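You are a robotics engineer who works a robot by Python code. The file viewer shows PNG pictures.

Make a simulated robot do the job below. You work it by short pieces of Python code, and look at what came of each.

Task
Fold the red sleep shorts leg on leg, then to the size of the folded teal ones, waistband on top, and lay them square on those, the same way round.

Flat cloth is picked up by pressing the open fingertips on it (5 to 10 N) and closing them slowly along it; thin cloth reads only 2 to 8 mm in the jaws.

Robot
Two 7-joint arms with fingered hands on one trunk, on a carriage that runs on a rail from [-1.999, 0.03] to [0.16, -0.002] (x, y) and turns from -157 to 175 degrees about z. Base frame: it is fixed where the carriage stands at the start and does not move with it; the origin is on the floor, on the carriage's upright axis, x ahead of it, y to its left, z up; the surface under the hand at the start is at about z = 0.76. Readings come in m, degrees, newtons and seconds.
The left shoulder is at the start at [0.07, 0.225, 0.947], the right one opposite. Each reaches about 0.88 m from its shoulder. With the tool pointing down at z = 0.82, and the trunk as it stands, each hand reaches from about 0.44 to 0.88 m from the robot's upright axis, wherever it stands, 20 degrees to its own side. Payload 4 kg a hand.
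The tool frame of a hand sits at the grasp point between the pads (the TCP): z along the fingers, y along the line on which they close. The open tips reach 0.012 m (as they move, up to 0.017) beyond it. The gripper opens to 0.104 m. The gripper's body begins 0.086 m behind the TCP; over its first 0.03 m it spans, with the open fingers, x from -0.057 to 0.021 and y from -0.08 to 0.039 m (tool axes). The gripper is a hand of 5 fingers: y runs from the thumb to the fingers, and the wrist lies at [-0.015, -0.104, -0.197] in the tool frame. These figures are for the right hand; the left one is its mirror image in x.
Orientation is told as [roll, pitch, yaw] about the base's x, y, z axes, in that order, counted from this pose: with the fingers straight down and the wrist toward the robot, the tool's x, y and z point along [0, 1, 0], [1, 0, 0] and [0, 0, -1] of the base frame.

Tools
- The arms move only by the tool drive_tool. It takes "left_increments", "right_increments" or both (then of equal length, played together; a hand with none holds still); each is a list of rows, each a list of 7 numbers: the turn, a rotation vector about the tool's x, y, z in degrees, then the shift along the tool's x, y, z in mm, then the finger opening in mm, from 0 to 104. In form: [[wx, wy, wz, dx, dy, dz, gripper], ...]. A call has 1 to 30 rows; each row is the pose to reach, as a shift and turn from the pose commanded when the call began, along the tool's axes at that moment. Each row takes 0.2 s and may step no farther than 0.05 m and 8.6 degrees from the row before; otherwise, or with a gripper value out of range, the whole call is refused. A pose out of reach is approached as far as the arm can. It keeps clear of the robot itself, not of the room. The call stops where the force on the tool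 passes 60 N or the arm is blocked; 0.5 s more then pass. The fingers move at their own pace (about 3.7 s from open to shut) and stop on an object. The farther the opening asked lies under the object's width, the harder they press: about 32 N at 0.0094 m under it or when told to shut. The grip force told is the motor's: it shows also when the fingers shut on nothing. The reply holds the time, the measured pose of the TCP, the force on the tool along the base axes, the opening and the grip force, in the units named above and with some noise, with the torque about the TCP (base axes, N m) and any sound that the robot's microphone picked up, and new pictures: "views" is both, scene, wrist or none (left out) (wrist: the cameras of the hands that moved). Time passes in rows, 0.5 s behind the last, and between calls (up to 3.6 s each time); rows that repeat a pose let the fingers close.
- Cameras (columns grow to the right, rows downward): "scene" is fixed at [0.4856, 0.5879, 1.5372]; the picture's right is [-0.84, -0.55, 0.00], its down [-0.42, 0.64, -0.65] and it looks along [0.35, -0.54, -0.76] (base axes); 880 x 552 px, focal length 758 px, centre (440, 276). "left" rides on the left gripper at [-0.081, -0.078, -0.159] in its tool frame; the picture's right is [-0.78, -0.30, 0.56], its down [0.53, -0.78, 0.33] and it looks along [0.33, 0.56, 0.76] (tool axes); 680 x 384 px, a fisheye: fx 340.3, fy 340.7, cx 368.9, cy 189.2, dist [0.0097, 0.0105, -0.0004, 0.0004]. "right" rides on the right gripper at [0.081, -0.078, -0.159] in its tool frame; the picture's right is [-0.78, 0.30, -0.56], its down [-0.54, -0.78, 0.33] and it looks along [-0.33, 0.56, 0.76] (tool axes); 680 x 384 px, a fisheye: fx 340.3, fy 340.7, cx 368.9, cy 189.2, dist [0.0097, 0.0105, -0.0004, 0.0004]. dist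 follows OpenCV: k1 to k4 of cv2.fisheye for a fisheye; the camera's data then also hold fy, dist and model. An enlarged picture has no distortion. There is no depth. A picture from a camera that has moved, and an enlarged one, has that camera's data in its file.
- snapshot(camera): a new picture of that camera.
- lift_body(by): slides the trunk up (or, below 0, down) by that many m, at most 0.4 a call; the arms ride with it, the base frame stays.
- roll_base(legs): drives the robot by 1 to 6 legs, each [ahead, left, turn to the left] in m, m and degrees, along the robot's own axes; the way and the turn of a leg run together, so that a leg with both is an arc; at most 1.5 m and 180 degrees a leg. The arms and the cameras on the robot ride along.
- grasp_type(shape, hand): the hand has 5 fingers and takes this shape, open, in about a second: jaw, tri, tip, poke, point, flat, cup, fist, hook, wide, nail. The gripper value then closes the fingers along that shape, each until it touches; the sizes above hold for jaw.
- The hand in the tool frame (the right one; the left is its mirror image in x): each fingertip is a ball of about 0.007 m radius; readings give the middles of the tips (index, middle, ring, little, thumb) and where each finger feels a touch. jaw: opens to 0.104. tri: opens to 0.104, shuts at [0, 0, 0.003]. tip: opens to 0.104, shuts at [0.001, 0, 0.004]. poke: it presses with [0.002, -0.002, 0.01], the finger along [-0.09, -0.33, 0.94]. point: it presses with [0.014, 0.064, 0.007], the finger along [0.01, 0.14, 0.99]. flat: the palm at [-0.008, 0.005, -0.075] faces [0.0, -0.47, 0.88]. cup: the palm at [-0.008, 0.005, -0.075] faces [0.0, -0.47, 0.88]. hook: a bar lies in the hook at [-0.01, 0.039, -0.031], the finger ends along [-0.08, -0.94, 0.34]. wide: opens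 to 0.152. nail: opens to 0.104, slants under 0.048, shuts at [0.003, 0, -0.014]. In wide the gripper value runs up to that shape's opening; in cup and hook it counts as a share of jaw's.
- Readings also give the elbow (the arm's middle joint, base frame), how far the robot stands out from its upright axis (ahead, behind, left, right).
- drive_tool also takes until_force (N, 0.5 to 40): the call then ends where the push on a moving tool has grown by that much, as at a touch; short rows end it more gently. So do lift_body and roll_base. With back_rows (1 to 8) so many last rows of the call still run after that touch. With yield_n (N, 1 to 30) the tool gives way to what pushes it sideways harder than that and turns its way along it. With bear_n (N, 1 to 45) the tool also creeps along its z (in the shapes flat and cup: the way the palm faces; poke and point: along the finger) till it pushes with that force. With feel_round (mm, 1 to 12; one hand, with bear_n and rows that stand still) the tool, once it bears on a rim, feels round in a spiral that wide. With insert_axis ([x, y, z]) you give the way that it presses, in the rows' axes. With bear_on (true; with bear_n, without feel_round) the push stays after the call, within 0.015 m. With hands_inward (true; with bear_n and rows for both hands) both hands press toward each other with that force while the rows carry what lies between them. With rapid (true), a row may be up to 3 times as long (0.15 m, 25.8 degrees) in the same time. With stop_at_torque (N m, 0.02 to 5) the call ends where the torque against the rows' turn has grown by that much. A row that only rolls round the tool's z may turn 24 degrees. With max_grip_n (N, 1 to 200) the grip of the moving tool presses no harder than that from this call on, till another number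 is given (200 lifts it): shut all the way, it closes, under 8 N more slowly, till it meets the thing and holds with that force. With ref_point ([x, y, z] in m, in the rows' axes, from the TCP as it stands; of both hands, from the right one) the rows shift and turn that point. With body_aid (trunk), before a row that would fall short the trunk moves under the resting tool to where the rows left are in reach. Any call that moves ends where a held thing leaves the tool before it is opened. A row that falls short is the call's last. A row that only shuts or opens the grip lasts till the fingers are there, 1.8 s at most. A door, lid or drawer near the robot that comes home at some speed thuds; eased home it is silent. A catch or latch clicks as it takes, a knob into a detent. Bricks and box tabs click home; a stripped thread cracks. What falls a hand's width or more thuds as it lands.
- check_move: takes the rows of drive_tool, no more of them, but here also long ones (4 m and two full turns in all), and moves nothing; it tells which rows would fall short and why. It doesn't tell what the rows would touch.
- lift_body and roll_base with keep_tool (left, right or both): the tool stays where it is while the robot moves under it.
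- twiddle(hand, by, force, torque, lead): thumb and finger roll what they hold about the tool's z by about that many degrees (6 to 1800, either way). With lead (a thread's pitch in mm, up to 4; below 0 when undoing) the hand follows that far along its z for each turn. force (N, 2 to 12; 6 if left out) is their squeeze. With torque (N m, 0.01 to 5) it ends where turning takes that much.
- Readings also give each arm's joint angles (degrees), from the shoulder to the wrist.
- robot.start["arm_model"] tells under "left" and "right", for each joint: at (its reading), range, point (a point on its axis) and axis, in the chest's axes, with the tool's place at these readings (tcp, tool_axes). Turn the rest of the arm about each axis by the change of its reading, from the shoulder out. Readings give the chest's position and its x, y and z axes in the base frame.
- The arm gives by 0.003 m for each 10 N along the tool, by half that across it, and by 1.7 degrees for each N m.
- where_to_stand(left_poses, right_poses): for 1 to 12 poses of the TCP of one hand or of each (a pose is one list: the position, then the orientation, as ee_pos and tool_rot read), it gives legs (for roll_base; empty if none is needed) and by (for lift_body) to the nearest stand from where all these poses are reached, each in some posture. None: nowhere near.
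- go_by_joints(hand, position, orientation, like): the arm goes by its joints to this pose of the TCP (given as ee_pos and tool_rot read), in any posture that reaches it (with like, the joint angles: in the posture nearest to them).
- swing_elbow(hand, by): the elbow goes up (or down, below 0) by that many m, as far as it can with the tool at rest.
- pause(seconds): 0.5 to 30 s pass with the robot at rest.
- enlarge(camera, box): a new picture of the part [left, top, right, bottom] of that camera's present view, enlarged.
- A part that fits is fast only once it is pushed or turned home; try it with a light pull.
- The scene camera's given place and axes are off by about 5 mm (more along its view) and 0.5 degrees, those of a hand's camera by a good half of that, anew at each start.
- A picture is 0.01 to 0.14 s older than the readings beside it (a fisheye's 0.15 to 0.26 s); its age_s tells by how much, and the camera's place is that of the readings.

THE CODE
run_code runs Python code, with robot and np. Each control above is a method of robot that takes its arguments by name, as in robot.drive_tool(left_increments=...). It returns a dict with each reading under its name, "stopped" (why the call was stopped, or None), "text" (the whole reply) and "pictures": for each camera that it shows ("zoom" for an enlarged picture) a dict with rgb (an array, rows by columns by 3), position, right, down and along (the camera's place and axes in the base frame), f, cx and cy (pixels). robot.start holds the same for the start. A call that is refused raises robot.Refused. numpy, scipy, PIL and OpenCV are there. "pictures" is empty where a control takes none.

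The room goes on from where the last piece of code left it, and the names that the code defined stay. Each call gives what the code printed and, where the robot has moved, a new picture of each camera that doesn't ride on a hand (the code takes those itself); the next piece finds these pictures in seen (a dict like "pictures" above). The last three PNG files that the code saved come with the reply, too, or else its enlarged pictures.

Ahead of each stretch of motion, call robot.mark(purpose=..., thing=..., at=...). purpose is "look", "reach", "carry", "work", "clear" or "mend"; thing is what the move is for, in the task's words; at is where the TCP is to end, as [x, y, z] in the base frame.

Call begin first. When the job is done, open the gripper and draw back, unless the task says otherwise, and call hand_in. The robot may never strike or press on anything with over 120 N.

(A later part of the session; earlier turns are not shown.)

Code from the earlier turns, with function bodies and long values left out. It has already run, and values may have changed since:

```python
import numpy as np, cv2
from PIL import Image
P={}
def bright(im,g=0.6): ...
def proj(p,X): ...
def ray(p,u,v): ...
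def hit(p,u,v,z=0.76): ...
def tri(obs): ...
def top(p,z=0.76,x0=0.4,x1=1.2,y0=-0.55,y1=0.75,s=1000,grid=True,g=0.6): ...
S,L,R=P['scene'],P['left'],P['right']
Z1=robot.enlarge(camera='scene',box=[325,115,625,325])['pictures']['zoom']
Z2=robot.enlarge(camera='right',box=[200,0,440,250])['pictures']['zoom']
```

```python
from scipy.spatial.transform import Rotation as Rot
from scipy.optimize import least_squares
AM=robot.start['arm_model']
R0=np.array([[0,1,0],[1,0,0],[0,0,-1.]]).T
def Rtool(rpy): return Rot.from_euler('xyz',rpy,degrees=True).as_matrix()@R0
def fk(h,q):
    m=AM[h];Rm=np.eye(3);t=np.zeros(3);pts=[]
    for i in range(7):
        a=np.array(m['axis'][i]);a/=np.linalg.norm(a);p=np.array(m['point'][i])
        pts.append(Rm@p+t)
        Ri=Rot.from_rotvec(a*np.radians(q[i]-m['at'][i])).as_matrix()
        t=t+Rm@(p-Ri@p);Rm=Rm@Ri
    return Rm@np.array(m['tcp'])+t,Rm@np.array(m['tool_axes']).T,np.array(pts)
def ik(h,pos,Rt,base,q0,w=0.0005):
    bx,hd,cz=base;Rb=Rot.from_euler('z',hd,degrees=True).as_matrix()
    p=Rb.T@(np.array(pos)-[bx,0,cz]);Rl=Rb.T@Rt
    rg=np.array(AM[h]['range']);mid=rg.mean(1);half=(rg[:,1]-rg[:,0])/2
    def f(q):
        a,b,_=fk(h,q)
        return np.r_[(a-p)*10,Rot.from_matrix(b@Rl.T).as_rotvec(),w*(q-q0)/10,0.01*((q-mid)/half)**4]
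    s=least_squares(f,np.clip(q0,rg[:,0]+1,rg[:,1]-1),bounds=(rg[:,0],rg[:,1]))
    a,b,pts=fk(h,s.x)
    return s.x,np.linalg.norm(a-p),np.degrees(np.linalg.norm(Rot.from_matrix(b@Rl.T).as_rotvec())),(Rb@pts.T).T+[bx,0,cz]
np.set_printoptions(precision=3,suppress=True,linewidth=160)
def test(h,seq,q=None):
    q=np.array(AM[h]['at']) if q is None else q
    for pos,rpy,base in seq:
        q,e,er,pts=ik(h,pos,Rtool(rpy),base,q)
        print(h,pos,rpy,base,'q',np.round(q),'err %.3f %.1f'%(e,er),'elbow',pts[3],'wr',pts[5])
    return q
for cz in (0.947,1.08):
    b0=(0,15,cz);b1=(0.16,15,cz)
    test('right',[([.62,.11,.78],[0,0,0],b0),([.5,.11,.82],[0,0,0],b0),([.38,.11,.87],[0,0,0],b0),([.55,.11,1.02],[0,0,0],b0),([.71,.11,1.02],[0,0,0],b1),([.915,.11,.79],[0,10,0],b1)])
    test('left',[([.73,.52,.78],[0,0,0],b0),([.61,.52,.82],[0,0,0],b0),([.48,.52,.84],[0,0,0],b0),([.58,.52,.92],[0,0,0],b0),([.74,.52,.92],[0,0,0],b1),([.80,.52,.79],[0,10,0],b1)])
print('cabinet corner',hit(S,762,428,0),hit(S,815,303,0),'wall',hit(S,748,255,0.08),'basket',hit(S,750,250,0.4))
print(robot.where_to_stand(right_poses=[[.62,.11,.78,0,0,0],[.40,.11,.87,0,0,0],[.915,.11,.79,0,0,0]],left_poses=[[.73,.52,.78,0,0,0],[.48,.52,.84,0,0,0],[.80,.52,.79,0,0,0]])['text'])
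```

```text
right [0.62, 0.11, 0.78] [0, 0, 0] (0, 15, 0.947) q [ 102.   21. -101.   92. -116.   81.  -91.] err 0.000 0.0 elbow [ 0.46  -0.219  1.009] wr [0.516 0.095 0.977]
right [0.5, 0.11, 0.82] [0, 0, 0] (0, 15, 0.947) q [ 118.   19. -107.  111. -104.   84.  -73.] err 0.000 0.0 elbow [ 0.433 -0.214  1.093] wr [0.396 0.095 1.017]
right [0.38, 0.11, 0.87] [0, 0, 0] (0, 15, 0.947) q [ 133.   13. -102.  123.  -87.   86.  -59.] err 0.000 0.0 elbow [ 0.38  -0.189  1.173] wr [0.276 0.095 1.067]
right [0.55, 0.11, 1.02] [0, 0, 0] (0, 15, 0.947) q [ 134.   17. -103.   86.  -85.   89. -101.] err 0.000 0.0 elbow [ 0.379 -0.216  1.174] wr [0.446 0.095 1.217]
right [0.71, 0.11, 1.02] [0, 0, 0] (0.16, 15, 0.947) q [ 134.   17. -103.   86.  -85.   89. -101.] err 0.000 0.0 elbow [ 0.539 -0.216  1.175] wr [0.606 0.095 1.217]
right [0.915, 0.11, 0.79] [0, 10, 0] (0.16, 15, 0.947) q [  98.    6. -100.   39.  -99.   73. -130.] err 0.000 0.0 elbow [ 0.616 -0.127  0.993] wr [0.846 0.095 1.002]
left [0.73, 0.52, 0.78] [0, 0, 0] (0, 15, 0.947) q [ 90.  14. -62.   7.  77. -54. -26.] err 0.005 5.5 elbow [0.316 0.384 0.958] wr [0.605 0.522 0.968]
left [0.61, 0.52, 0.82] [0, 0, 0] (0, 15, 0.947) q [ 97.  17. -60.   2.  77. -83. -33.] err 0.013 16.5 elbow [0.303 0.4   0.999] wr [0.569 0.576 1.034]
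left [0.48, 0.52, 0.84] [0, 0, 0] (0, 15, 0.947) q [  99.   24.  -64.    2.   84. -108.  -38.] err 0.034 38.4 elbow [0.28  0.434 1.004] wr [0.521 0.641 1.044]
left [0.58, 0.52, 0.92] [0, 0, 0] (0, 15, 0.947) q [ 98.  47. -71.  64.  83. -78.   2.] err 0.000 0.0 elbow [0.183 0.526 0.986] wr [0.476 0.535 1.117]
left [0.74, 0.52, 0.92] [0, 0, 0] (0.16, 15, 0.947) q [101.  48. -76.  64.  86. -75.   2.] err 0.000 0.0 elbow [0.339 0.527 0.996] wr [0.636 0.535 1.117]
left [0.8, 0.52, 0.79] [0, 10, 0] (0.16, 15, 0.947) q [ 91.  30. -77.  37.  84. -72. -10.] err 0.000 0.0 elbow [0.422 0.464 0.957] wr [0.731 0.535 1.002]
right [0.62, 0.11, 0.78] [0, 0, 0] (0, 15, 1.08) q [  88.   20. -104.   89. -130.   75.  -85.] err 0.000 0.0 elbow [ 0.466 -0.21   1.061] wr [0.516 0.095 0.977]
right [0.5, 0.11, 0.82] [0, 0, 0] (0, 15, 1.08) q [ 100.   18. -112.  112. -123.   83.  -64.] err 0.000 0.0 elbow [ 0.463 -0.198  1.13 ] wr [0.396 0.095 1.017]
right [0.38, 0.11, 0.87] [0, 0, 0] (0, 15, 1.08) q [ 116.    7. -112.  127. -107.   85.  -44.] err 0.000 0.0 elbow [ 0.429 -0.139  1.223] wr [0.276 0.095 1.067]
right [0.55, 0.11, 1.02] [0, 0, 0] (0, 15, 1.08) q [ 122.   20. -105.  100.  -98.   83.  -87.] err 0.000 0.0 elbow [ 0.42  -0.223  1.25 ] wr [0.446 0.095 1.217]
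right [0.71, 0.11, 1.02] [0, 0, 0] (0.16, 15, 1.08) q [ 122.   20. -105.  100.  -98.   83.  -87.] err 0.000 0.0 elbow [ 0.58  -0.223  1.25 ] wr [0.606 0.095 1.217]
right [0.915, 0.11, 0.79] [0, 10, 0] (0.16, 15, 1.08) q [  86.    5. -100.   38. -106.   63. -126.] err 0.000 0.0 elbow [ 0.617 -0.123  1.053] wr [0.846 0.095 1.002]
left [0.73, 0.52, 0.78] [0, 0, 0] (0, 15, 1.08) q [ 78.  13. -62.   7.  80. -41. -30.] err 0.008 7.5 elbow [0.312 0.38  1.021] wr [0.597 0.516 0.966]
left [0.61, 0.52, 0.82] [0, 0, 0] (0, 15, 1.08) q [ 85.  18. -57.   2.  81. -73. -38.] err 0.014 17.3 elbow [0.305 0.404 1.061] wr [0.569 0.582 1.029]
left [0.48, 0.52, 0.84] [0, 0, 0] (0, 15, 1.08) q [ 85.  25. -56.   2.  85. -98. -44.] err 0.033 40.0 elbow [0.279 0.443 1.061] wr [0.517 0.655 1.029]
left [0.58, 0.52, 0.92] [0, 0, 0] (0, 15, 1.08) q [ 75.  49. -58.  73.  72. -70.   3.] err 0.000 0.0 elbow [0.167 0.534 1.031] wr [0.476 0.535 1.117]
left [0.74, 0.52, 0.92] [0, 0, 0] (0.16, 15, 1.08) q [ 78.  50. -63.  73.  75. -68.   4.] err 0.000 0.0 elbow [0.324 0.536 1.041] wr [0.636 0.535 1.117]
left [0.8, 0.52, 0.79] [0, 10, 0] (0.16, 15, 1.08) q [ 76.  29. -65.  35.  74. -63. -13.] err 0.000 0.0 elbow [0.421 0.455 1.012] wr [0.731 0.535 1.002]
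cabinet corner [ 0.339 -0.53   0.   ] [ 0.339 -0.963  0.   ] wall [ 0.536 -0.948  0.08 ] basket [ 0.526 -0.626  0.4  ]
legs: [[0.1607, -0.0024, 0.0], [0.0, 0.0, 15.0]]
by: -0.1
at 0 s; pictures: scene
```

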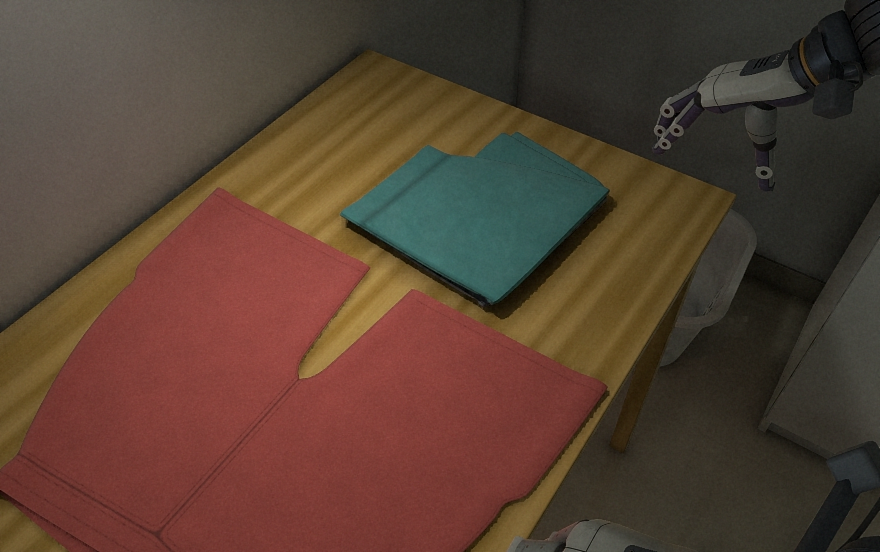

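```python
def ikpath(h,seq,q=None,n=6,show=True):
    q=np.array(AM[h]['at']) if q is None else q
    prev=None
    for pos,rpy,base in seq:
        cur=np.r_[pos,rpy,base]
        steps=[cur] if prev is None else [prev+(cur-prev)*t for t in np.linspace(0,1,n+1)[1:]]
        for c in steps:
            qq=q.copy(); qq[3]=max(qq[3],25)
            q,e,er,pts=ik(h,c[:3],Rtool(c[3:6]),c[6:9],qq)
        prev=cur
        if show: print(h[0],pos,rpy,base,'q',np.round(q),'err %.3f %.1f'%(e,er),'elb',pts[3],'wr',pts[5])
    return q
for cz in (0.947,1.05):
    b=(0.16,15,cz)
    ikpath('right',[([.756,.055,.988],[0,0,15],b),([.62,.11,.78],[0,0,0],b),([.5,.11,.85],[0,0,0],b),([.43,.11,.92],[0,0,0],b),([.43,.11,.92],[0,15,0],b),([.58,.11,1.03],[0,10,0],b),([.915,.11,.79],[0,10,0],b)])
    ikpath('left',[([.533,.501,.98],[0,0,15],b),([.73,.52,.78],[0,0,0],b),([.61,.52,.82],[0,0,0],b),([.50,.52,.86],[0,0,0],b),([.60,.52,.93],[0,10,0],b),([.80,.52,.79],[0,15,0],b)])
print()
b=(0.16,48,1.0);b2=(0.16,48,1.25);b3=(0.16,-7,1.25);b4=(0.16,-7,1.0)
ikpath('right',[([.75,.3,.9],[0,0,40],b),([.89,.29,.78],[0,0,90],b),([.89,.29,1.1],[0,0,90],b2),([.97,-.23,1.08],[0,-20,-7],b3),([.73,-.2,.82],[0,-35,-7],b4)])
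ikpath('left',[([.5,.5,.9],[0,0,40],b),([.655,.29,.78],[0,0,90],b),([.655,.29,1.1],[0,0,90],b2),([1.0,0,1.08],[0,-20,-7],b3),([.76,0.03,.82],[0,-35,-7],b4)])
```

```text
r [0.756, 0.055, 0.988] [0, 0, 15] (0.16, 15, 0.947) q [ 121.   31.  -92.   91.  -95.   85. -120.] err 0.000 0.0 elb [ 0.576 -0.285  1.103] wr [0.659 0.013 1.185]
r [0.62, 0.11, 0.78] [0, 0, 0] (0.16, 15, 0.947) q [ 117.   16. -110.  118. -106.   83.  -62.] err 0.000 0.0 elb [ 0.594 -0.194  1.092] wr [0.516 0.095 0.977]
r [0.5, 0.11, 0.85] [0, 0, 0] (0.16, 15, 0.947) q [ 134.    8. -101.  127.  -85.   85.  -50.] err 0.000 0.0 elb [ 0.53  -0.163  1.181] wr [0.396 0.095 1.047]
r [0.43, 0.11, 0.92] [0, 0, 0] (0.16, 15, 0.947) q [144.   6. -89. 125. -69.  91. -51.] err 0.000 0.0 elb [ 0.483 -0.164  1.223] wr [0.326 0.095 1.117]
r [0.43, 0.11, 0.92] [0, 15, 0] (0.16, 15, 0.947) q [138.  12. -90. 120. -62.  87. -59.] err 0.000 0.0 elb [ 0.515 -0.19   1.199] wr [0.38  0.095 1.138]
r [0.58, 0.11, 1.03] [0, 10, 0] (0.16, 15, 0.947) q [143.  17. -99.  95. -67.  93. -91.] err 0.000 0.0 elb [ 0.503 -0.224  1.208] wr [0.511 0.095 1.242]
r [0.915, 0.11, 0.79] [0, 10, 0] (0.16, 15, 0.947) q [  98.    6.  -98.   39. -100.   74. -130.] err 0.000 0.0 elb [ 0.616 -0.128  0.99 ] wr [0.846 0.095 1.002]
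l [0.533, 0.501, 0.98] [0, 0, 15] (0.16, 15, 0.947) q [116.  75. -78. 106.  88. -92.  31.] err 0.000 0.0 elb [0.177 0.572 0.997] wr [0.428 0.488 1.177]
l [0.73, 0.52, 0.78] [0, 0, 0] (0.16, 15, 0.947) q [ 84.  54. -75.  75.  80. -62.   6.] err 0.000 0.0 elb [0.309 0.546 0.93 ] wr [0.626 0.535 0.977]
l [0.61, 0.52, 0.82] [0, 0, 0] (0.16, 15, 0.947) q [ 84.  74. -71. 100.  83. -67.  12.] err 0.000 0.0 elb [0.196 0.575 0.942] wr [0.506 0.535 1.017]
l [0.5, 0.52, 0.86] [0, 0, 0] (0.16, 15, 0.947) q [ 83.  91. -63. 114.  93. -72.  10.] err 0.000 0.0 elb [0.093 0.567 0.955] wr [0.396 0.535 1.057]
l [0.6, 0.52, 0.93] [0, 10, 0] (0.16, 15, 0.947) q [115.  64. -90.  86.  96. -86.   8.] err 0.000 0.0 elb [0.238 0.562 1.016] wr [0.531 0.535 1.142]
l [0.8, 0.52, 0.79] [0, 15, 0] (0.16, 15, 0.947) q [ 93.  22. -79.  21.  86. -76. -17.] err 0.000 0.0 elb [0.451 0.425 0.97 ] wr [0.75  0.535 1.008]
r [0.756, 0.055, 0.988] [0, 0, 15] (0.16, 15, 1.05) q [ 110.   35.  -93.  101. -106.   81. -112.] err 0.000 0.0 elb [ 0.596 -0.299  1.15 ] wr [0.659 0.013 1.185]
r [0.62, 0.11, 0.78] [0, 0, 0] (0.16, 15, 1.05) q [ 102.   14. -115.  117. -122.   84.  -56.] err 0.000 0.0 elb [ 0.62  -0.176  1.112] wr [0.516 0.095 0.977]
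r [0.5, 0.11, 0.85] [0, 0, 0] (0.16, 15, 1.05) q [ 121.    1. -110.  130. -101.   84.  -37.] err 0.000 0.0 elb [ 0.568 -0.113  1.221] wr [0.396 0.095 1.047]
r [0.43, 0.11, 0.92] [0, 0, 0] (0.16, 15, 1.05) q [135.  -2. -97. 132. -82.  85. -35.] err 0.000 0.0 elb [ 0.51  -0.104  1.288] wr [0.326 0.095 1.117]
r [0.43, 0.11, 0.92] [0, 15, 0] (0.16, 15, 1.05) q [128.   7. -97. 129. -77.  80. -47.] err 0.000 0.0 elb [ 0.549 -0.148  1.26 ] wr [0.38  0.095 1.138]
r [0.58, 0.11, 1.03] [0, 10, 0] (0.16, 15, 1.05) q [ 134.   18. -101.  109.  -76.   87.  -79.] err 0.000 0.0 elb [ 0.541 -0.223  1.274] wr [0.511 0.095 1.242]
r [0.915, 0.11, 0.79] [0, 10, 0] (0.16, 15, 1.05) q [  88.    6.  -98.   39. -106.   66. -126.] err 0.000 0.0 elb [ 0.619 -0.128  1.037] wr [0.846 0.095 1.002]
l [0.533, 0.501, 0.98] [0, 0, 15] (0.16, 15, 1.05) q [ 91.  83. -68. 116.  80. -80.  33.] err 0.000 0.0 elb [0.143 0.575 1.059] wr [0.428 0.488 1.177]
l [0.73, 0.52, 0.78] [0, 0, 0] (0.16, 15, 1.05) q [ 69.  53. -69.  74.  74. -54.   5.] err 0.000 0.0 elb [0.305 0.54  0.979] wr [0.626 0.535 0.977]
l [0.61, 0.52, 0.82] [0, 0, 0] (0.16, 15, 1.05) q [ 62.  74. -62. 101.  75. -56.  12.] err 0.000 0.0 elb [0.187 0.573 1.006] wr [0.506 0.535 1.017]
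l [0.5, 0.52, 0.86] [0, 0, 0] (0.16, 15, 1.05) q [ 57.  95. -58. 118.  86. -52.  11.] err 0.000 0.0 elb [0.076 0.563 1.066] wr [0.396 0.535 1.057]
l [0.6, 0.52, 0.93] [0, 10, 0] (0.16, 15, 1.05) q [ 92.  69. -77.  94.  87. -78.  10.] err 0.000 0.0 elb [0.224 0.572 1.06 ] wr [0.531 0.535 1.142]
l [0.8, 0.52, 0.79] [0, 15, 0] (0.16, 15, 1.05) q [ 83.  23. -73.  23.  81. -68. -17.] err 0.000 0.0 elb [0.448 0.429 1.016] wr [0.75  0.535 1.008]

r [0.75, 0.3, 0.9] [0, 0, 40] (0.16, 48, 1.0) q [ 103.   50.  -91.  101. -112.   78. -120.] err 0.000 0.0 elb [ 0.71  -0.095  1.054] wr [0.68  0.221 1.097]
r [0.89, 0.29, 0.78] [0, 0, 90] (0.16, 48, 1.0) q [ 113.   48. -135.   82.  -90.   24. -172.] err 0.007 21.8 elb [ 0.705 -0.096  1.081] wr [0.819 0.179 0.962]
r [0.89, 0.29, 1.1] [0, 0, 90] (0.16, 48, 1.25) q [ 116.   51. -125.   82.  -90.   36. -172.] err 0.008 23.7 elb [ 0.702 -0.115  1.339] wr [0.816 0.179 1.28 ]
r [0.97, -0.23, 1.08] [0, -20, -7] (0.16, -7, 1.25) q [  95.   18. -105.   56. -126.   41. -118.] err 0.000 0.0 elb [ 0.517 -0.36   1.274] wr [ 0.804 -0.225  1.23 ]
r [0.73, -0.2, 0.82] [0, -35, -7] (0.16, -7, 1.0) q [ 125.   22. -147.  125. -164.   71.  -42.] err 0.000 0.9 elb [ 0.458 -0.381  1.169] wr [ 0.532 -0.188  0.924]
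l [0.5, 0.5, 0.9] [0, 0, 40] (0.16, 48, 1.0) q [ 99.  34. -85. 100.  67. -80.  60.] err 0.000 0.0 elb [0.106 0.533 1.047] wr [0.41  0.444 1.097]
l [0.655, 0.29, 0.78] [0, 0, 90] (0.16, 48, 1.0) q [  94.  -23. -101.   56.   68. -101.  119.] err 0.000 0.0 elb [0.356 0.328 1.018] wr [0.64  0.186 0.977]
l [0.655, 0.29, 1.1] [0, 0, 90] (0.16, 48, 1.25) q [ 104.  -23. -100.   56.   76. -103.  116.] err 0.000 0.0 elb [0.351 0.323 1.319] wr [0.64  0.186 1.297]
l [1.0, 0, 1.08] [0, -20, -7] (0.16, -7, 1.25) q [ 83.  15. -79.  53.  38. -51.  51.] err 0.000 0.0 elb [0.594 0.244 1.215] wr [0.837 0.035 1.23 ]
l [0.76, 0.03, 0.82] [0, -35, -7] (0.16, -7, 1.0) q [ 59.  38. -70. 123.  -1. -83.  75.] err 0.000 0.0 elb [0.52  0.381 0.861] wr [0.565 0.069 0.922]
at 0 s; pictures: none, as the robot has not moved
```

```python
def ikall(h,pos,rpy,base,n=14,seed=0):
    rng=np.random.default_rng(seed);rg=np.array(AM[h]['range']);out=[]
    for i in range(n):
        q0=rg[:,0]+(rg[:,1]-rg[:,0])*rng.uniform(.1,.9,7)
        q,e,er,pts=ik(h,pos,Rtool(rpy),base,q0,w=0.00001)
        if e<0.002 and er<1 and not any(np.abs(q-o[0]).max()<15 for o in out): out.append((q,pts))
    for q,pts in out: print('  ',h[0],np.round(q),'elb',pts[3])
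for hd in (45,55,65):
    b=(0.16,hd,1.0);print(b)
    ikall('right',[.88,.29,.78],[0,0,90],b,n=10)
    ikall('left',[.65,.29,.78],[0,0,90],b,n=10)
```

```text
(0.16, 45, 1.0)
   r [ 89.  42. -93.  55. -66.  56. 140.] elb [ 0.707 -0.074  0.995]
   r [ 96. -10. 108.  55. -68. -80. -95.] elb [0.58  0.155 1.03 ]
   r [ 75.  40. -61.  55.  91. -68. -37.] elb [ 0.701 -0.066  0.938]
   l [  98.  -18. -105.   62.   74.  -99.  124.] elb [0.362 0.342 1.037]
   l [  99.  -19. -107.   62. -104.   98.  -56.] elb [0.362 0.34  1.043]
(0.16, 55, 1.0)
   r [ 89.  61. -92.  67. -69.  55. 144.] elb [ 0.725 -0.085  0.995]
   r [  99.   -2.  109.   67.  -69.  -83. -103.] elb [0.582 0.202 1.046]
   r [-58. 134.  21.  67. -11.  38. 117.] elb [ 0.704 -0.034  1.112]
   r [ 68.  58. -57.  67.  93. -67. -33.] elb [ 0.719 -0.079  0.936]
(0.16, 65, 1.0)
   r [ 82.  78. -84.  75. -71.  56. 146.] elb [ 0.729 -0.088  0.99 ]
   r [ 102.    8.  109.   75.  -71.  -85. -111.] elb [0.591 0.239 1.063]
   r [-41. 121.   5.  75. -15.  36. 117.] elb [ 0.712 -0.035  1.121]
   r [ 48.  73. -38.  75.  95. -66. -32.] elb [ 0.724 -0.083  0.938]
at 0 s; pictures: none, as the robot has not moved
```

```python
ST={}
def upd(r):
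    for k,v in r.items():
        if k not in('pictures','text'): ST[k]=v
    return r
def show(r,keys=('ee_pos','tool_rot','contact_force','gripper_width','gripper_force','joint angles')):
    print('t',r.get('clock'),'stopped',r['stopped'])
    for h in('left','right'):
        print(h,*[(k,r.get(h+'_'+k)) for k in keys])
robot.mark(purpose='reach',thing='red sleep shorts, near side seam',at=[0.62,0.11,0.77])
r=upd(robot.roll_base(legs=[[0.16,-0.002,15]]))
print(r['text'])
for c in('left','right'):
    P[c]=robot.snapshot(camera=c)['pictures'][c]
    Image.fromarray(top(P[c],z=0.77,x0=0.5,x1=1.3,y0=-0.4,y1=0.65,s=1200)).save('top_'+c+'.png')
```

```text
clock: 2.0
left_ee_pos: [0.5322, 0.4967, 0.9821]
left_tool_rot: [0.0, 0.0, 14.8]
left_contact_force: [-0.3, 0.2, -0.1]
left_torque: [-0.05, -0.04, -0.01]
left_gripper_width: 0.1037
left_gripper_force: 0.1
left_shape: jaw
left_fingertips: [[-0.0062, 0.0576, 0.0032], [0.0108, 0.0588, 0.0038], [0.0277, 0.0602, -0.0007], [0.0433, 0.0574, -0.0196], [-0.0001, -0.0587, 0.0025]]
left_joint angles: [97.5, 72.6, -55.5, 105.8, 83.4, -98.2, 30.1]
left_elbow: [0.197, 0.571, 0.974]
right_ee_pos: [0.7533, 0.0495, 0.9881]
right_tool_rot: [0.0, 0.0, 14.8]
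right_contact_force: [0.0, 0.1, 0.1]
right_torque: [-0.02, 0.0, -0.02]
right_gripper_width: 0.1037
right_gripper_force: 0.1
right_shape: jaw
right_fingertips: [[0.0062, 0.058, 0.0029], [-0.0108, 0.0591, 0.0044], [-0.0269, 0.0583, -0.0003], [-0.043, 0.0568, -0.0192], [0.0, -0.0595, 0.0019]]
right_joint angles: [102.2, 27.6, -64.8, 91.0, -112.2, 102.6, -124.0]
right_elbow: [0.609, -0.263, 1.021]
trunk travel left (down, up): [-0.442, 0.498]
robot x, y, heading: [0.1564, -0.0017, 14.5]
stands out: [0.67, 2.32, 0.76, 0.44]
chest position: [0.1568, -0.0028, 0.947]
chest axes: [[0.9671, 0.2545, 0.0004], [-0.2545, 0.9671, 0.0], [-0.0004, -0.0001, 1.0]]
at 2 s; pictures: scene, top_left.png, top_right.png
```

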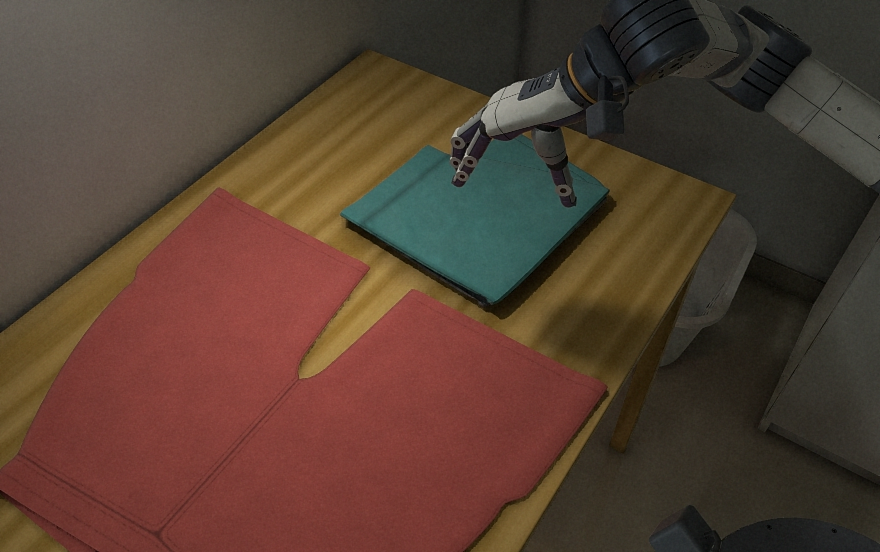

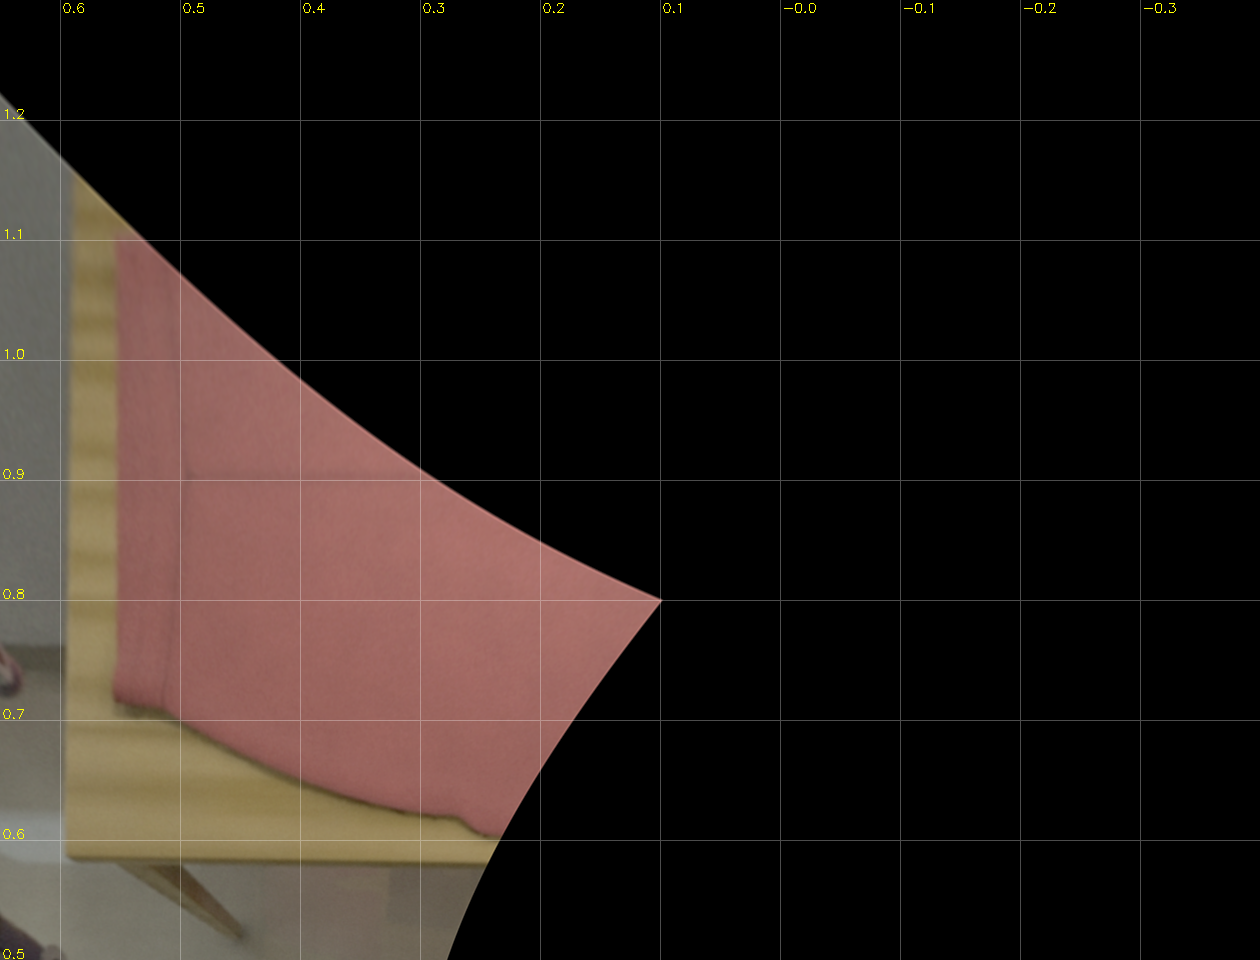

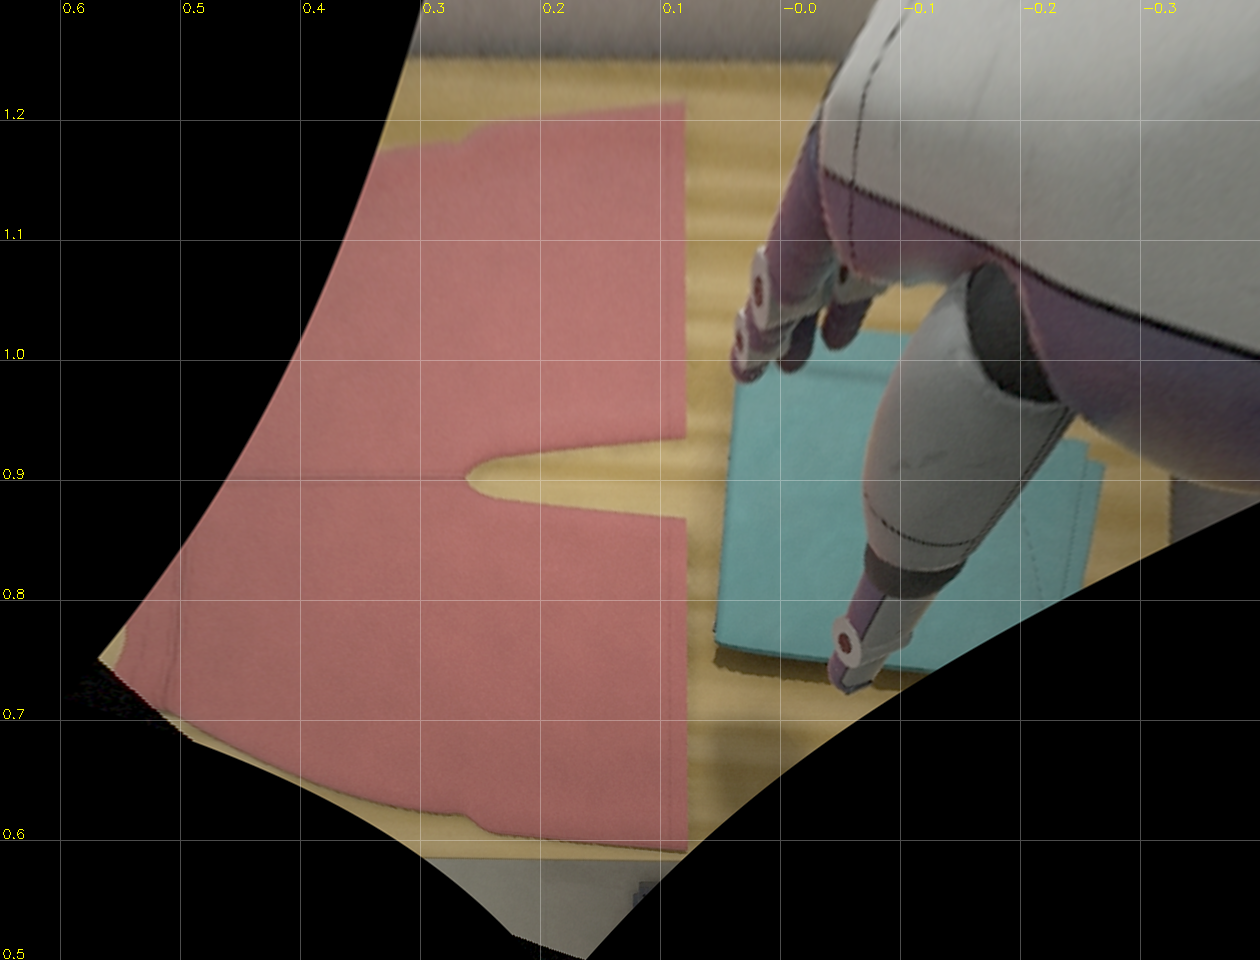

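```python
from scipy.spatial.transform import Slerp
from scipy.interpolate import PchipInterpolator
def pose(h): return np.array(ST[h+'_ee_pos']),Rtool(ST[h+'_tool_rot'])
def rows_from(h,poses,ref=None):
    p0,Ra=pose(h) if ref is None else ref
    out=[]
    for p,Rt,g in poses:
        out.append([*np.degrees(Rot.from_matrix(Ra.T@Rt).as_rotvec()),*(1000*Ra.T@(np.array(p)-p0)),float(g)])
    return [[round(float(v),2) for v in r] for r in out]
def path(h,keys,n,ease=True,g0=None,ts=None):
    # keys: list of (pos,rpy,grip); smooth curve from the present pose
    K=[np.r_[ST[h+'_ee_pos'],ST[h+'_tool_rot'],keys[0][2] if g0 is None else g0]]+[np.r_[k[0],k[1],k[2]] for k in keys]
    K=np.array(K,float)
    if ts is None:
        d=np.linalg.norm(np.diff(K[:,:3],axis=0),axis=1)+1e-4+0.002*np.abs(np.diff(K[:,3:6],axis=0)).max(1)
        ts=np.r_[0,np.cumsum(d)]/d.sum()
    f=PchipInterpolator(ts,K,axis=0)
    t=np.arange(1,n+1)/n
    if ease: t=0.5*t+0.5*(3*t**2-2*t**3)
    return [(v[:3],Rtool(v[3:6]),np.clip(v[6],0,104)) for v in f(t)]
def drive(Lp=None,Rp=None,check=False,**kw):
    a={}
    if Lp is not None:a['left_increments']=rows_from('left',Lp)
    if Rp is not None:a['right_increments']=rows_from('right',Rp)
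    if check:
        r=robot.check_move(**a);print(r['text']);return r
    r=upd(robot.drive_tool(**a,**kw));show(r);return r
def save(p,name,k=2,g=0.6):
    im=bright(p['rgb'],g);Image.fromarray(im).resize((int(im.shape[1]*k),int(im.shape[0]*k)),Image.LANCZOS).save(name)
Lp=path('left',[([0.68,0.512,0.89],[0,0,4],44),([0.742,0.512,0.805],[0,0,0],44)],12)
Rp=path('right',[([0.66,0.10,0.88],[0,0,4],44),([0.628,0.114,0.805],[0,0,0],44)],12)
drive(Lp,Rp,check=True)
robot.mark(purpose='reach',thing='red sleep shorts, near hem corner and near waist corner',at=[0.628,0.114,0.775])
r=drive(Lp,Rp,views='both')
print(r['left_fingertips'],r['right_fingertips'])
for c in('left','right'):
    P[c]=r['pictures'][c];save(P[c],c+'.png')
```

```text
every row is in reach
left fingertips at the last pose, as now bent (base frame): [[0.8, 0.506, 0.802], [0.801, 0.523, 0.801], [0.802, 0.54, 0.805], [0.799, 0.555, 0.824], [0.683, 0.512, 0.803]]
right fingertips at the last pose, as now bent (base frame): [[0.686, 0.12, 0.802], [0.687, 0.103, 0.801], [0.687, 0.086, 0.805], [0.685, 0.071, 0.824], [0.569, 0.114, 0.803]]
t 4.8 stopped None
left ('ee_pos', [0.7422, 0.5122, 0.8041]) ('tool_rot', [-0.1, 0.2, 0.1]) ('contact_force', [-0.2, 0.2, -0.1]) ('gripper_width', 0.0441) ('gripper_force', 0.1) ('joint angles', [80.3, 49.5, -63.2, 71.8, 74.8, -69.5, 4.5])
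right ('ee_pos', [0.6284, 0.1142, 0.8046]) ('tool_rot', [-0.1, -0.4, 0.1]) ('contact_force', [0.2, -0.2, 0.2]) ('gripper_width', 0.0425) ('gripper_force', 0.0) ('joint angles', [101.0, 18.6, -91.1, 114.8, -114.8, 100.6, -72.2])
[[-0.0065, 0.0295, 0.0037], [0.0107, 0.0281, 0.0041], [0.0271, 0.0301, -0.0004], [0.0426, 0.0317, -0.0124], [0.0, -0.0305, 0.0031]] [[0.0061, 0.0292, 0.0039], [-0.0109, 0.0294, 0.0042], [-0.0275, 0.03, 0.0005], [-0.0432, 0.0321, -0.0118], [-0.0002, -0.03, 0.0031]]
at 5 s; pictures: scene, left.png, right.png
```

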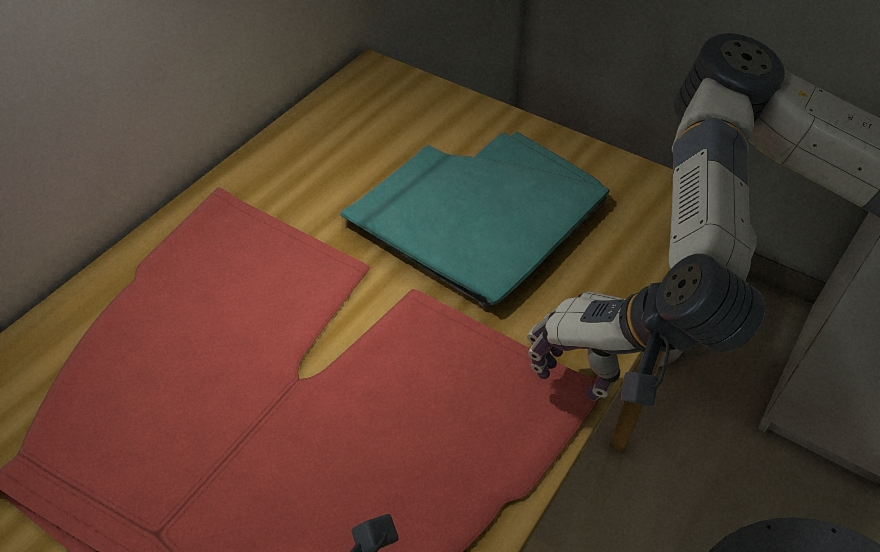

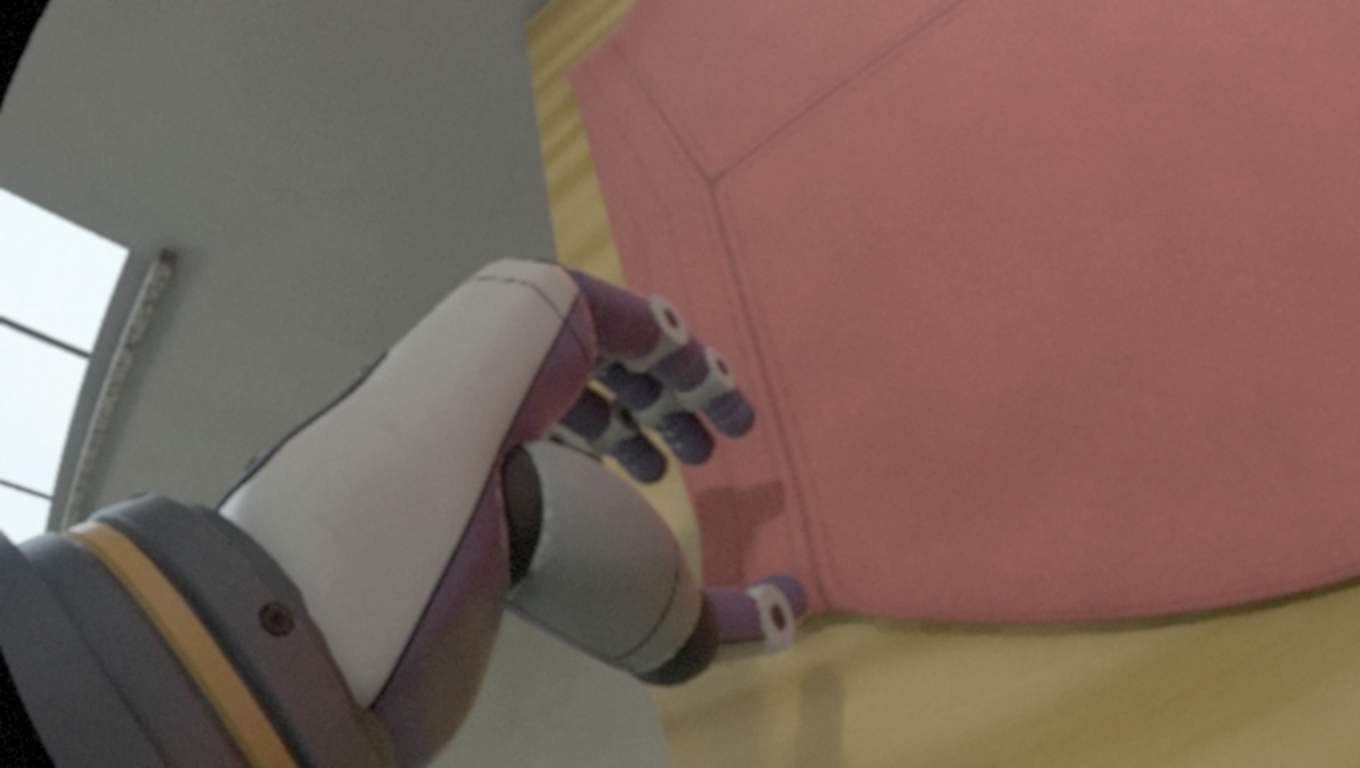

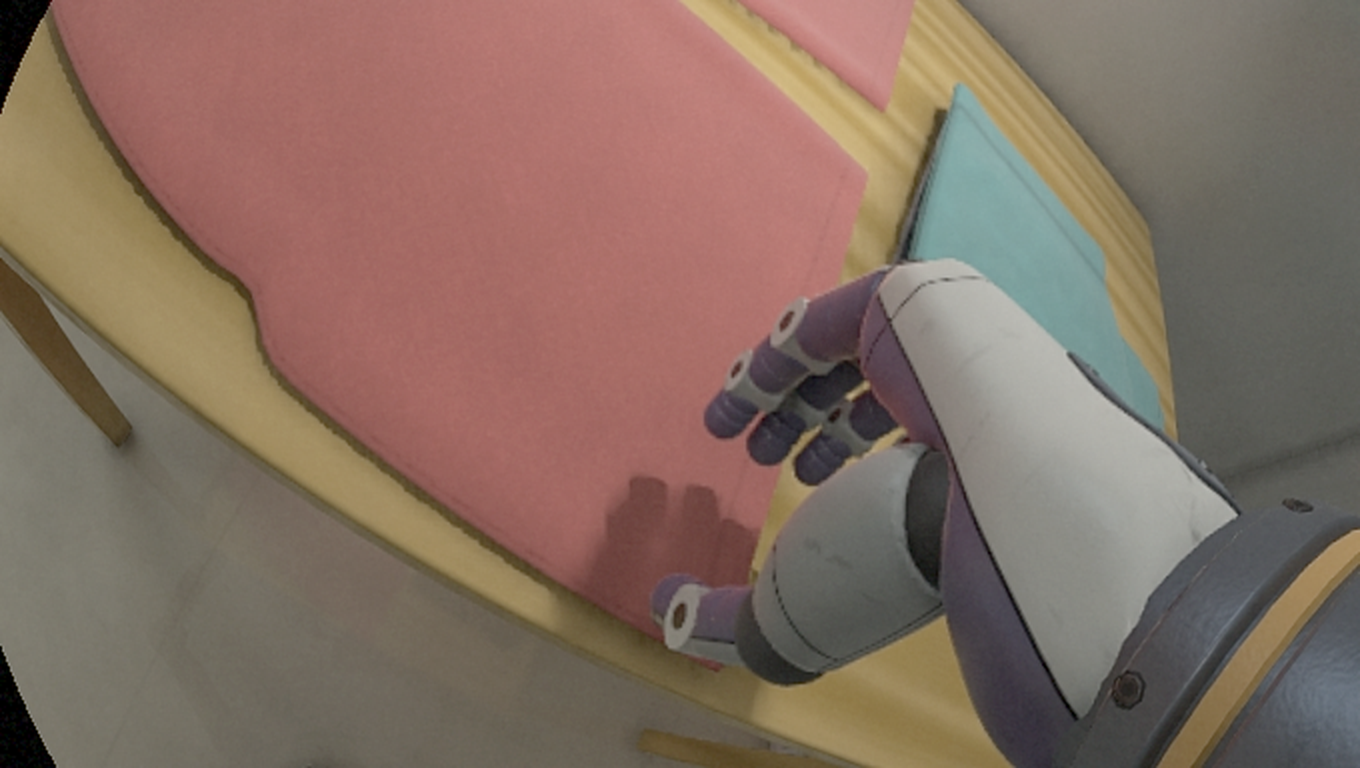

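```python
def tips(h):
    p,Ra=pose(h);return np.array([p+Ra@np.array(t) for t in ST[h+'_fingertips']])
def topm(p,z,x0,x1,y0,y1,s,pts=(),g=0.6):
    im=top(p,z=z,x0=x0,x1=x1,y0=y0,y1=y1,s=s,g=g)
    for q in pts: cv2.circle(im,(int((y1-q[1])*s),int((x1-q[0])*s)),max(3,int(0.007*s)),(0,255,0),1)
    return im
a=topm(P['left'],0.768,0.6,0.95,0.35,0.62,2500,tips('left'))
b=topm(P['right'],0.768,0.55,0.9,0.02,0.29,2500,tips('right'))
n=min(len(a),len(b));Image.fromarray(np.hstack([a[:n],b[:n]])).save('a.png')
print(tri([(P['left'],357,90),(S,159,532)]), tri([(P['right'],433,88),(S,412,289.5)]))
Lp=path('left',[([0.66,0.512,0.83],[0,0,0],44),([0.50,0.512,0.87],[0,0,0],44),([0.60,0.512,0.93],[0,5,0],44),([0.79,0.512,0.79],[0,12,0],44)],26)
Rp=path('right',[([0.55,0.114,0.84],[0,0,0],44),([0.42,0.114,0.93],[0,5,0],44),([0.6,0.114,1.03],[0,10,0],44),([0.91,0.114,0.79],[0,12,0],44)],26)
r=drive(Lp,Rp,check=True)
```

```text
(array([0.893, 0.489, 0.778]), [array([-0.3,  1. ]), array([ 0.1, -0.9])]) (array([0.862, 0.078, 0.766]), [array([1.3, 0.2]), array([-0.5,  1.1])])
every row is in reach
left fingertips at the last pose, as now bent (base frame): [[0.818, 0.506, 0.781], [0.818, 0.523, 0.781], [0.82, 0.539, 0.785], [0.824, 0.554, 0.796], [0.76, 0.512, 0.794]]
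right fingertips at the last pose, as now bent (base frame): [[0.937, 0.119, 0.778], [0.937, 0.102, 0.778], [0.939, 0.086, 0.782], [0.944, 0.07, 0.793], [0.88, 0.113, 0.792]]
at 5 s; pictures: scene, a.png
```

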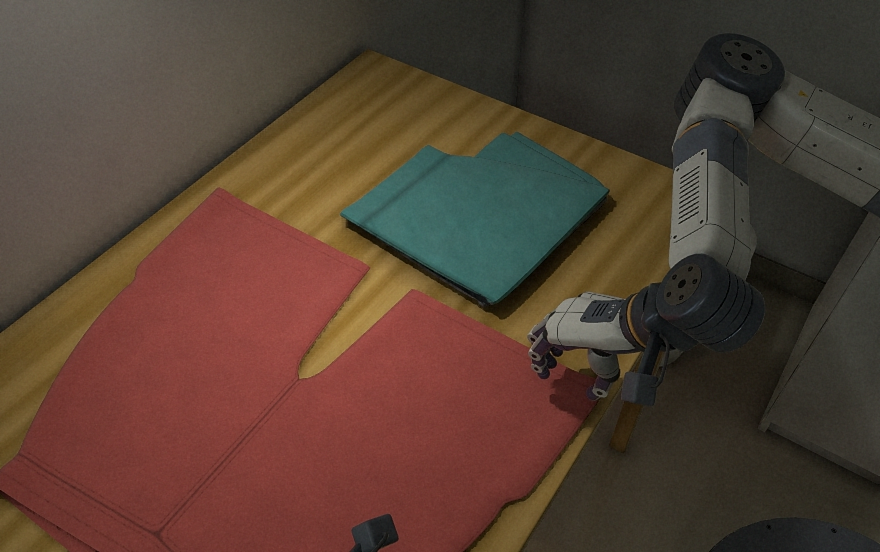

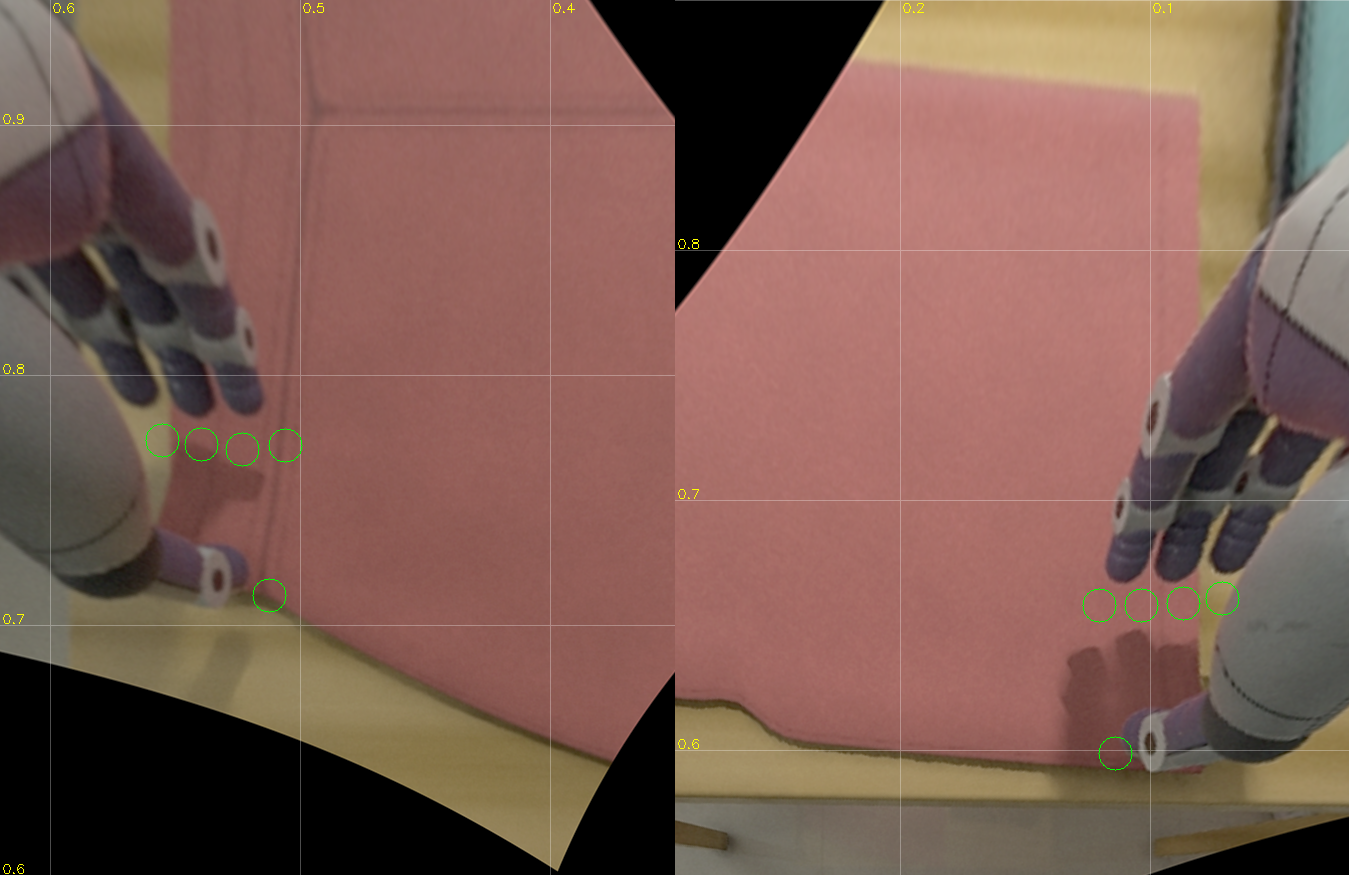

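```python
Lp=path('left',[([0.746,0.512,0.784],[0,0,0],44)],3)
Rp=path('right',[([0.6285,0.114,0.784],[0,0,0],44)],3)
r=drive(Lp,Rp,views='none',until_force=4)
still=[[0,0,0,0,0,0,44]]*6
r=upd(robot.drive_tool(left_increments=still,right_increments=still,bear_n=7,views='wrist'))
print(r['text'])
for c in('left','right'):
    P[c]=r['pictures'][c];save(P[c],c+'.png')
```

```text
t 6.1 stopped None
left ('ee_pos', [0.7463, 0.5116, 0.7849]) ('tool_rot', [0.3, -0.2, 0.1]) ('contact_force', [-0.3, 0.1, 0.0]) ('gripper_width', 0.0441) ('gripper_force', 0.2) ('joint angles', [78.2, 49.4, -63.4, 72.0, 73.7, -67.1, 4.7])
right ('ee_pos', [0.6283, 0.1142, 0.7842]) ('tool_rot', [0.1, 0.4, 0.1]) ('contact_force', [0.3, -0.1, 0.1]) ('gripper_width', 0.0425) ('gripper_force', 0.1) ('joint angles', [99.1, 18.8, -92.7, 115.1, -116.6, 99.2, -71.3])
clock: 7.6
left_ee_pos: [0.7465, 0.5116, 0.7736]
left_tool_rot: [0.3, -0.7, 0.1]
left_contact_force: [-0.1, 0.7, 5.4]
left_mean force: [-0.02, 0.29, 1.49]
left_torque: [0.05, -0.15, 0.03]
left_gripper_width: 0.0445
left_gripper_force: 0.0
left_shape: jaw
left_fingertips: [[-0.0065, 0.0295, 0.0037], [0.0107, 0.0281, 0.0041], [0.0271, 0.0301, -0.0004], [0.0426, 0.0317, -0.0124], [0.0, -0.0305, 0.0031]]
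left_joint angles: [76.7, 49.6, -63.3, 72.3, 73.2, -65.3, 4.8]
left_elbow: [0.327, 0.53, 0.902]
right_ee_pos: [0.6284, 0.1142, 0.7732]
right_tool_rot: [0.3, -0.1, 0.1]
right_contact_force: [0.6, -0.5, 7.4]
right_mean force: [0.17, -0.15, 2.03]
right_torque: [0.0, -0.12, 0.0]
right_gripper_width: 0.0429
right_gripper_force: 0.0
right_shape: jaw
right_fingertips: [[0.0061, 0.0292, 0.0039], [-0.0109, 0.0294, 0.0042], [-0.0275, 0.03, 0.0005], [-0.0432, 0.0321, -0.0118], [-0.0002, -0.03, 0.0031]]
right_joint angles: [98.0, 18.7, -93.9, 115.3, -118.4, 98.6, -70.4]
right_elbow: [0.62, -0.207, 0.992]
left joints allow a turn about the tool's z of: [60.0, -120.0]
right joints allow a turn about the tool's z of: [280.0, -80.0]
trunk travel left (down, up): [-0.442, 0.498]
robot x, y, heading: [0.1566, -0.0017, 14.6]
stands out: [0.77, 2.32, 0.76, 0.37]
chest position: [0.1563, -0.0033, 0.9474]
chest axes: [[0.967, 0.2547, 0.0014], [-0.2547, 0.967, 0.0003], [-0.0012, -0.0007, 1.0]]
at 8 s; pictures: scene, left.png, right.png
```

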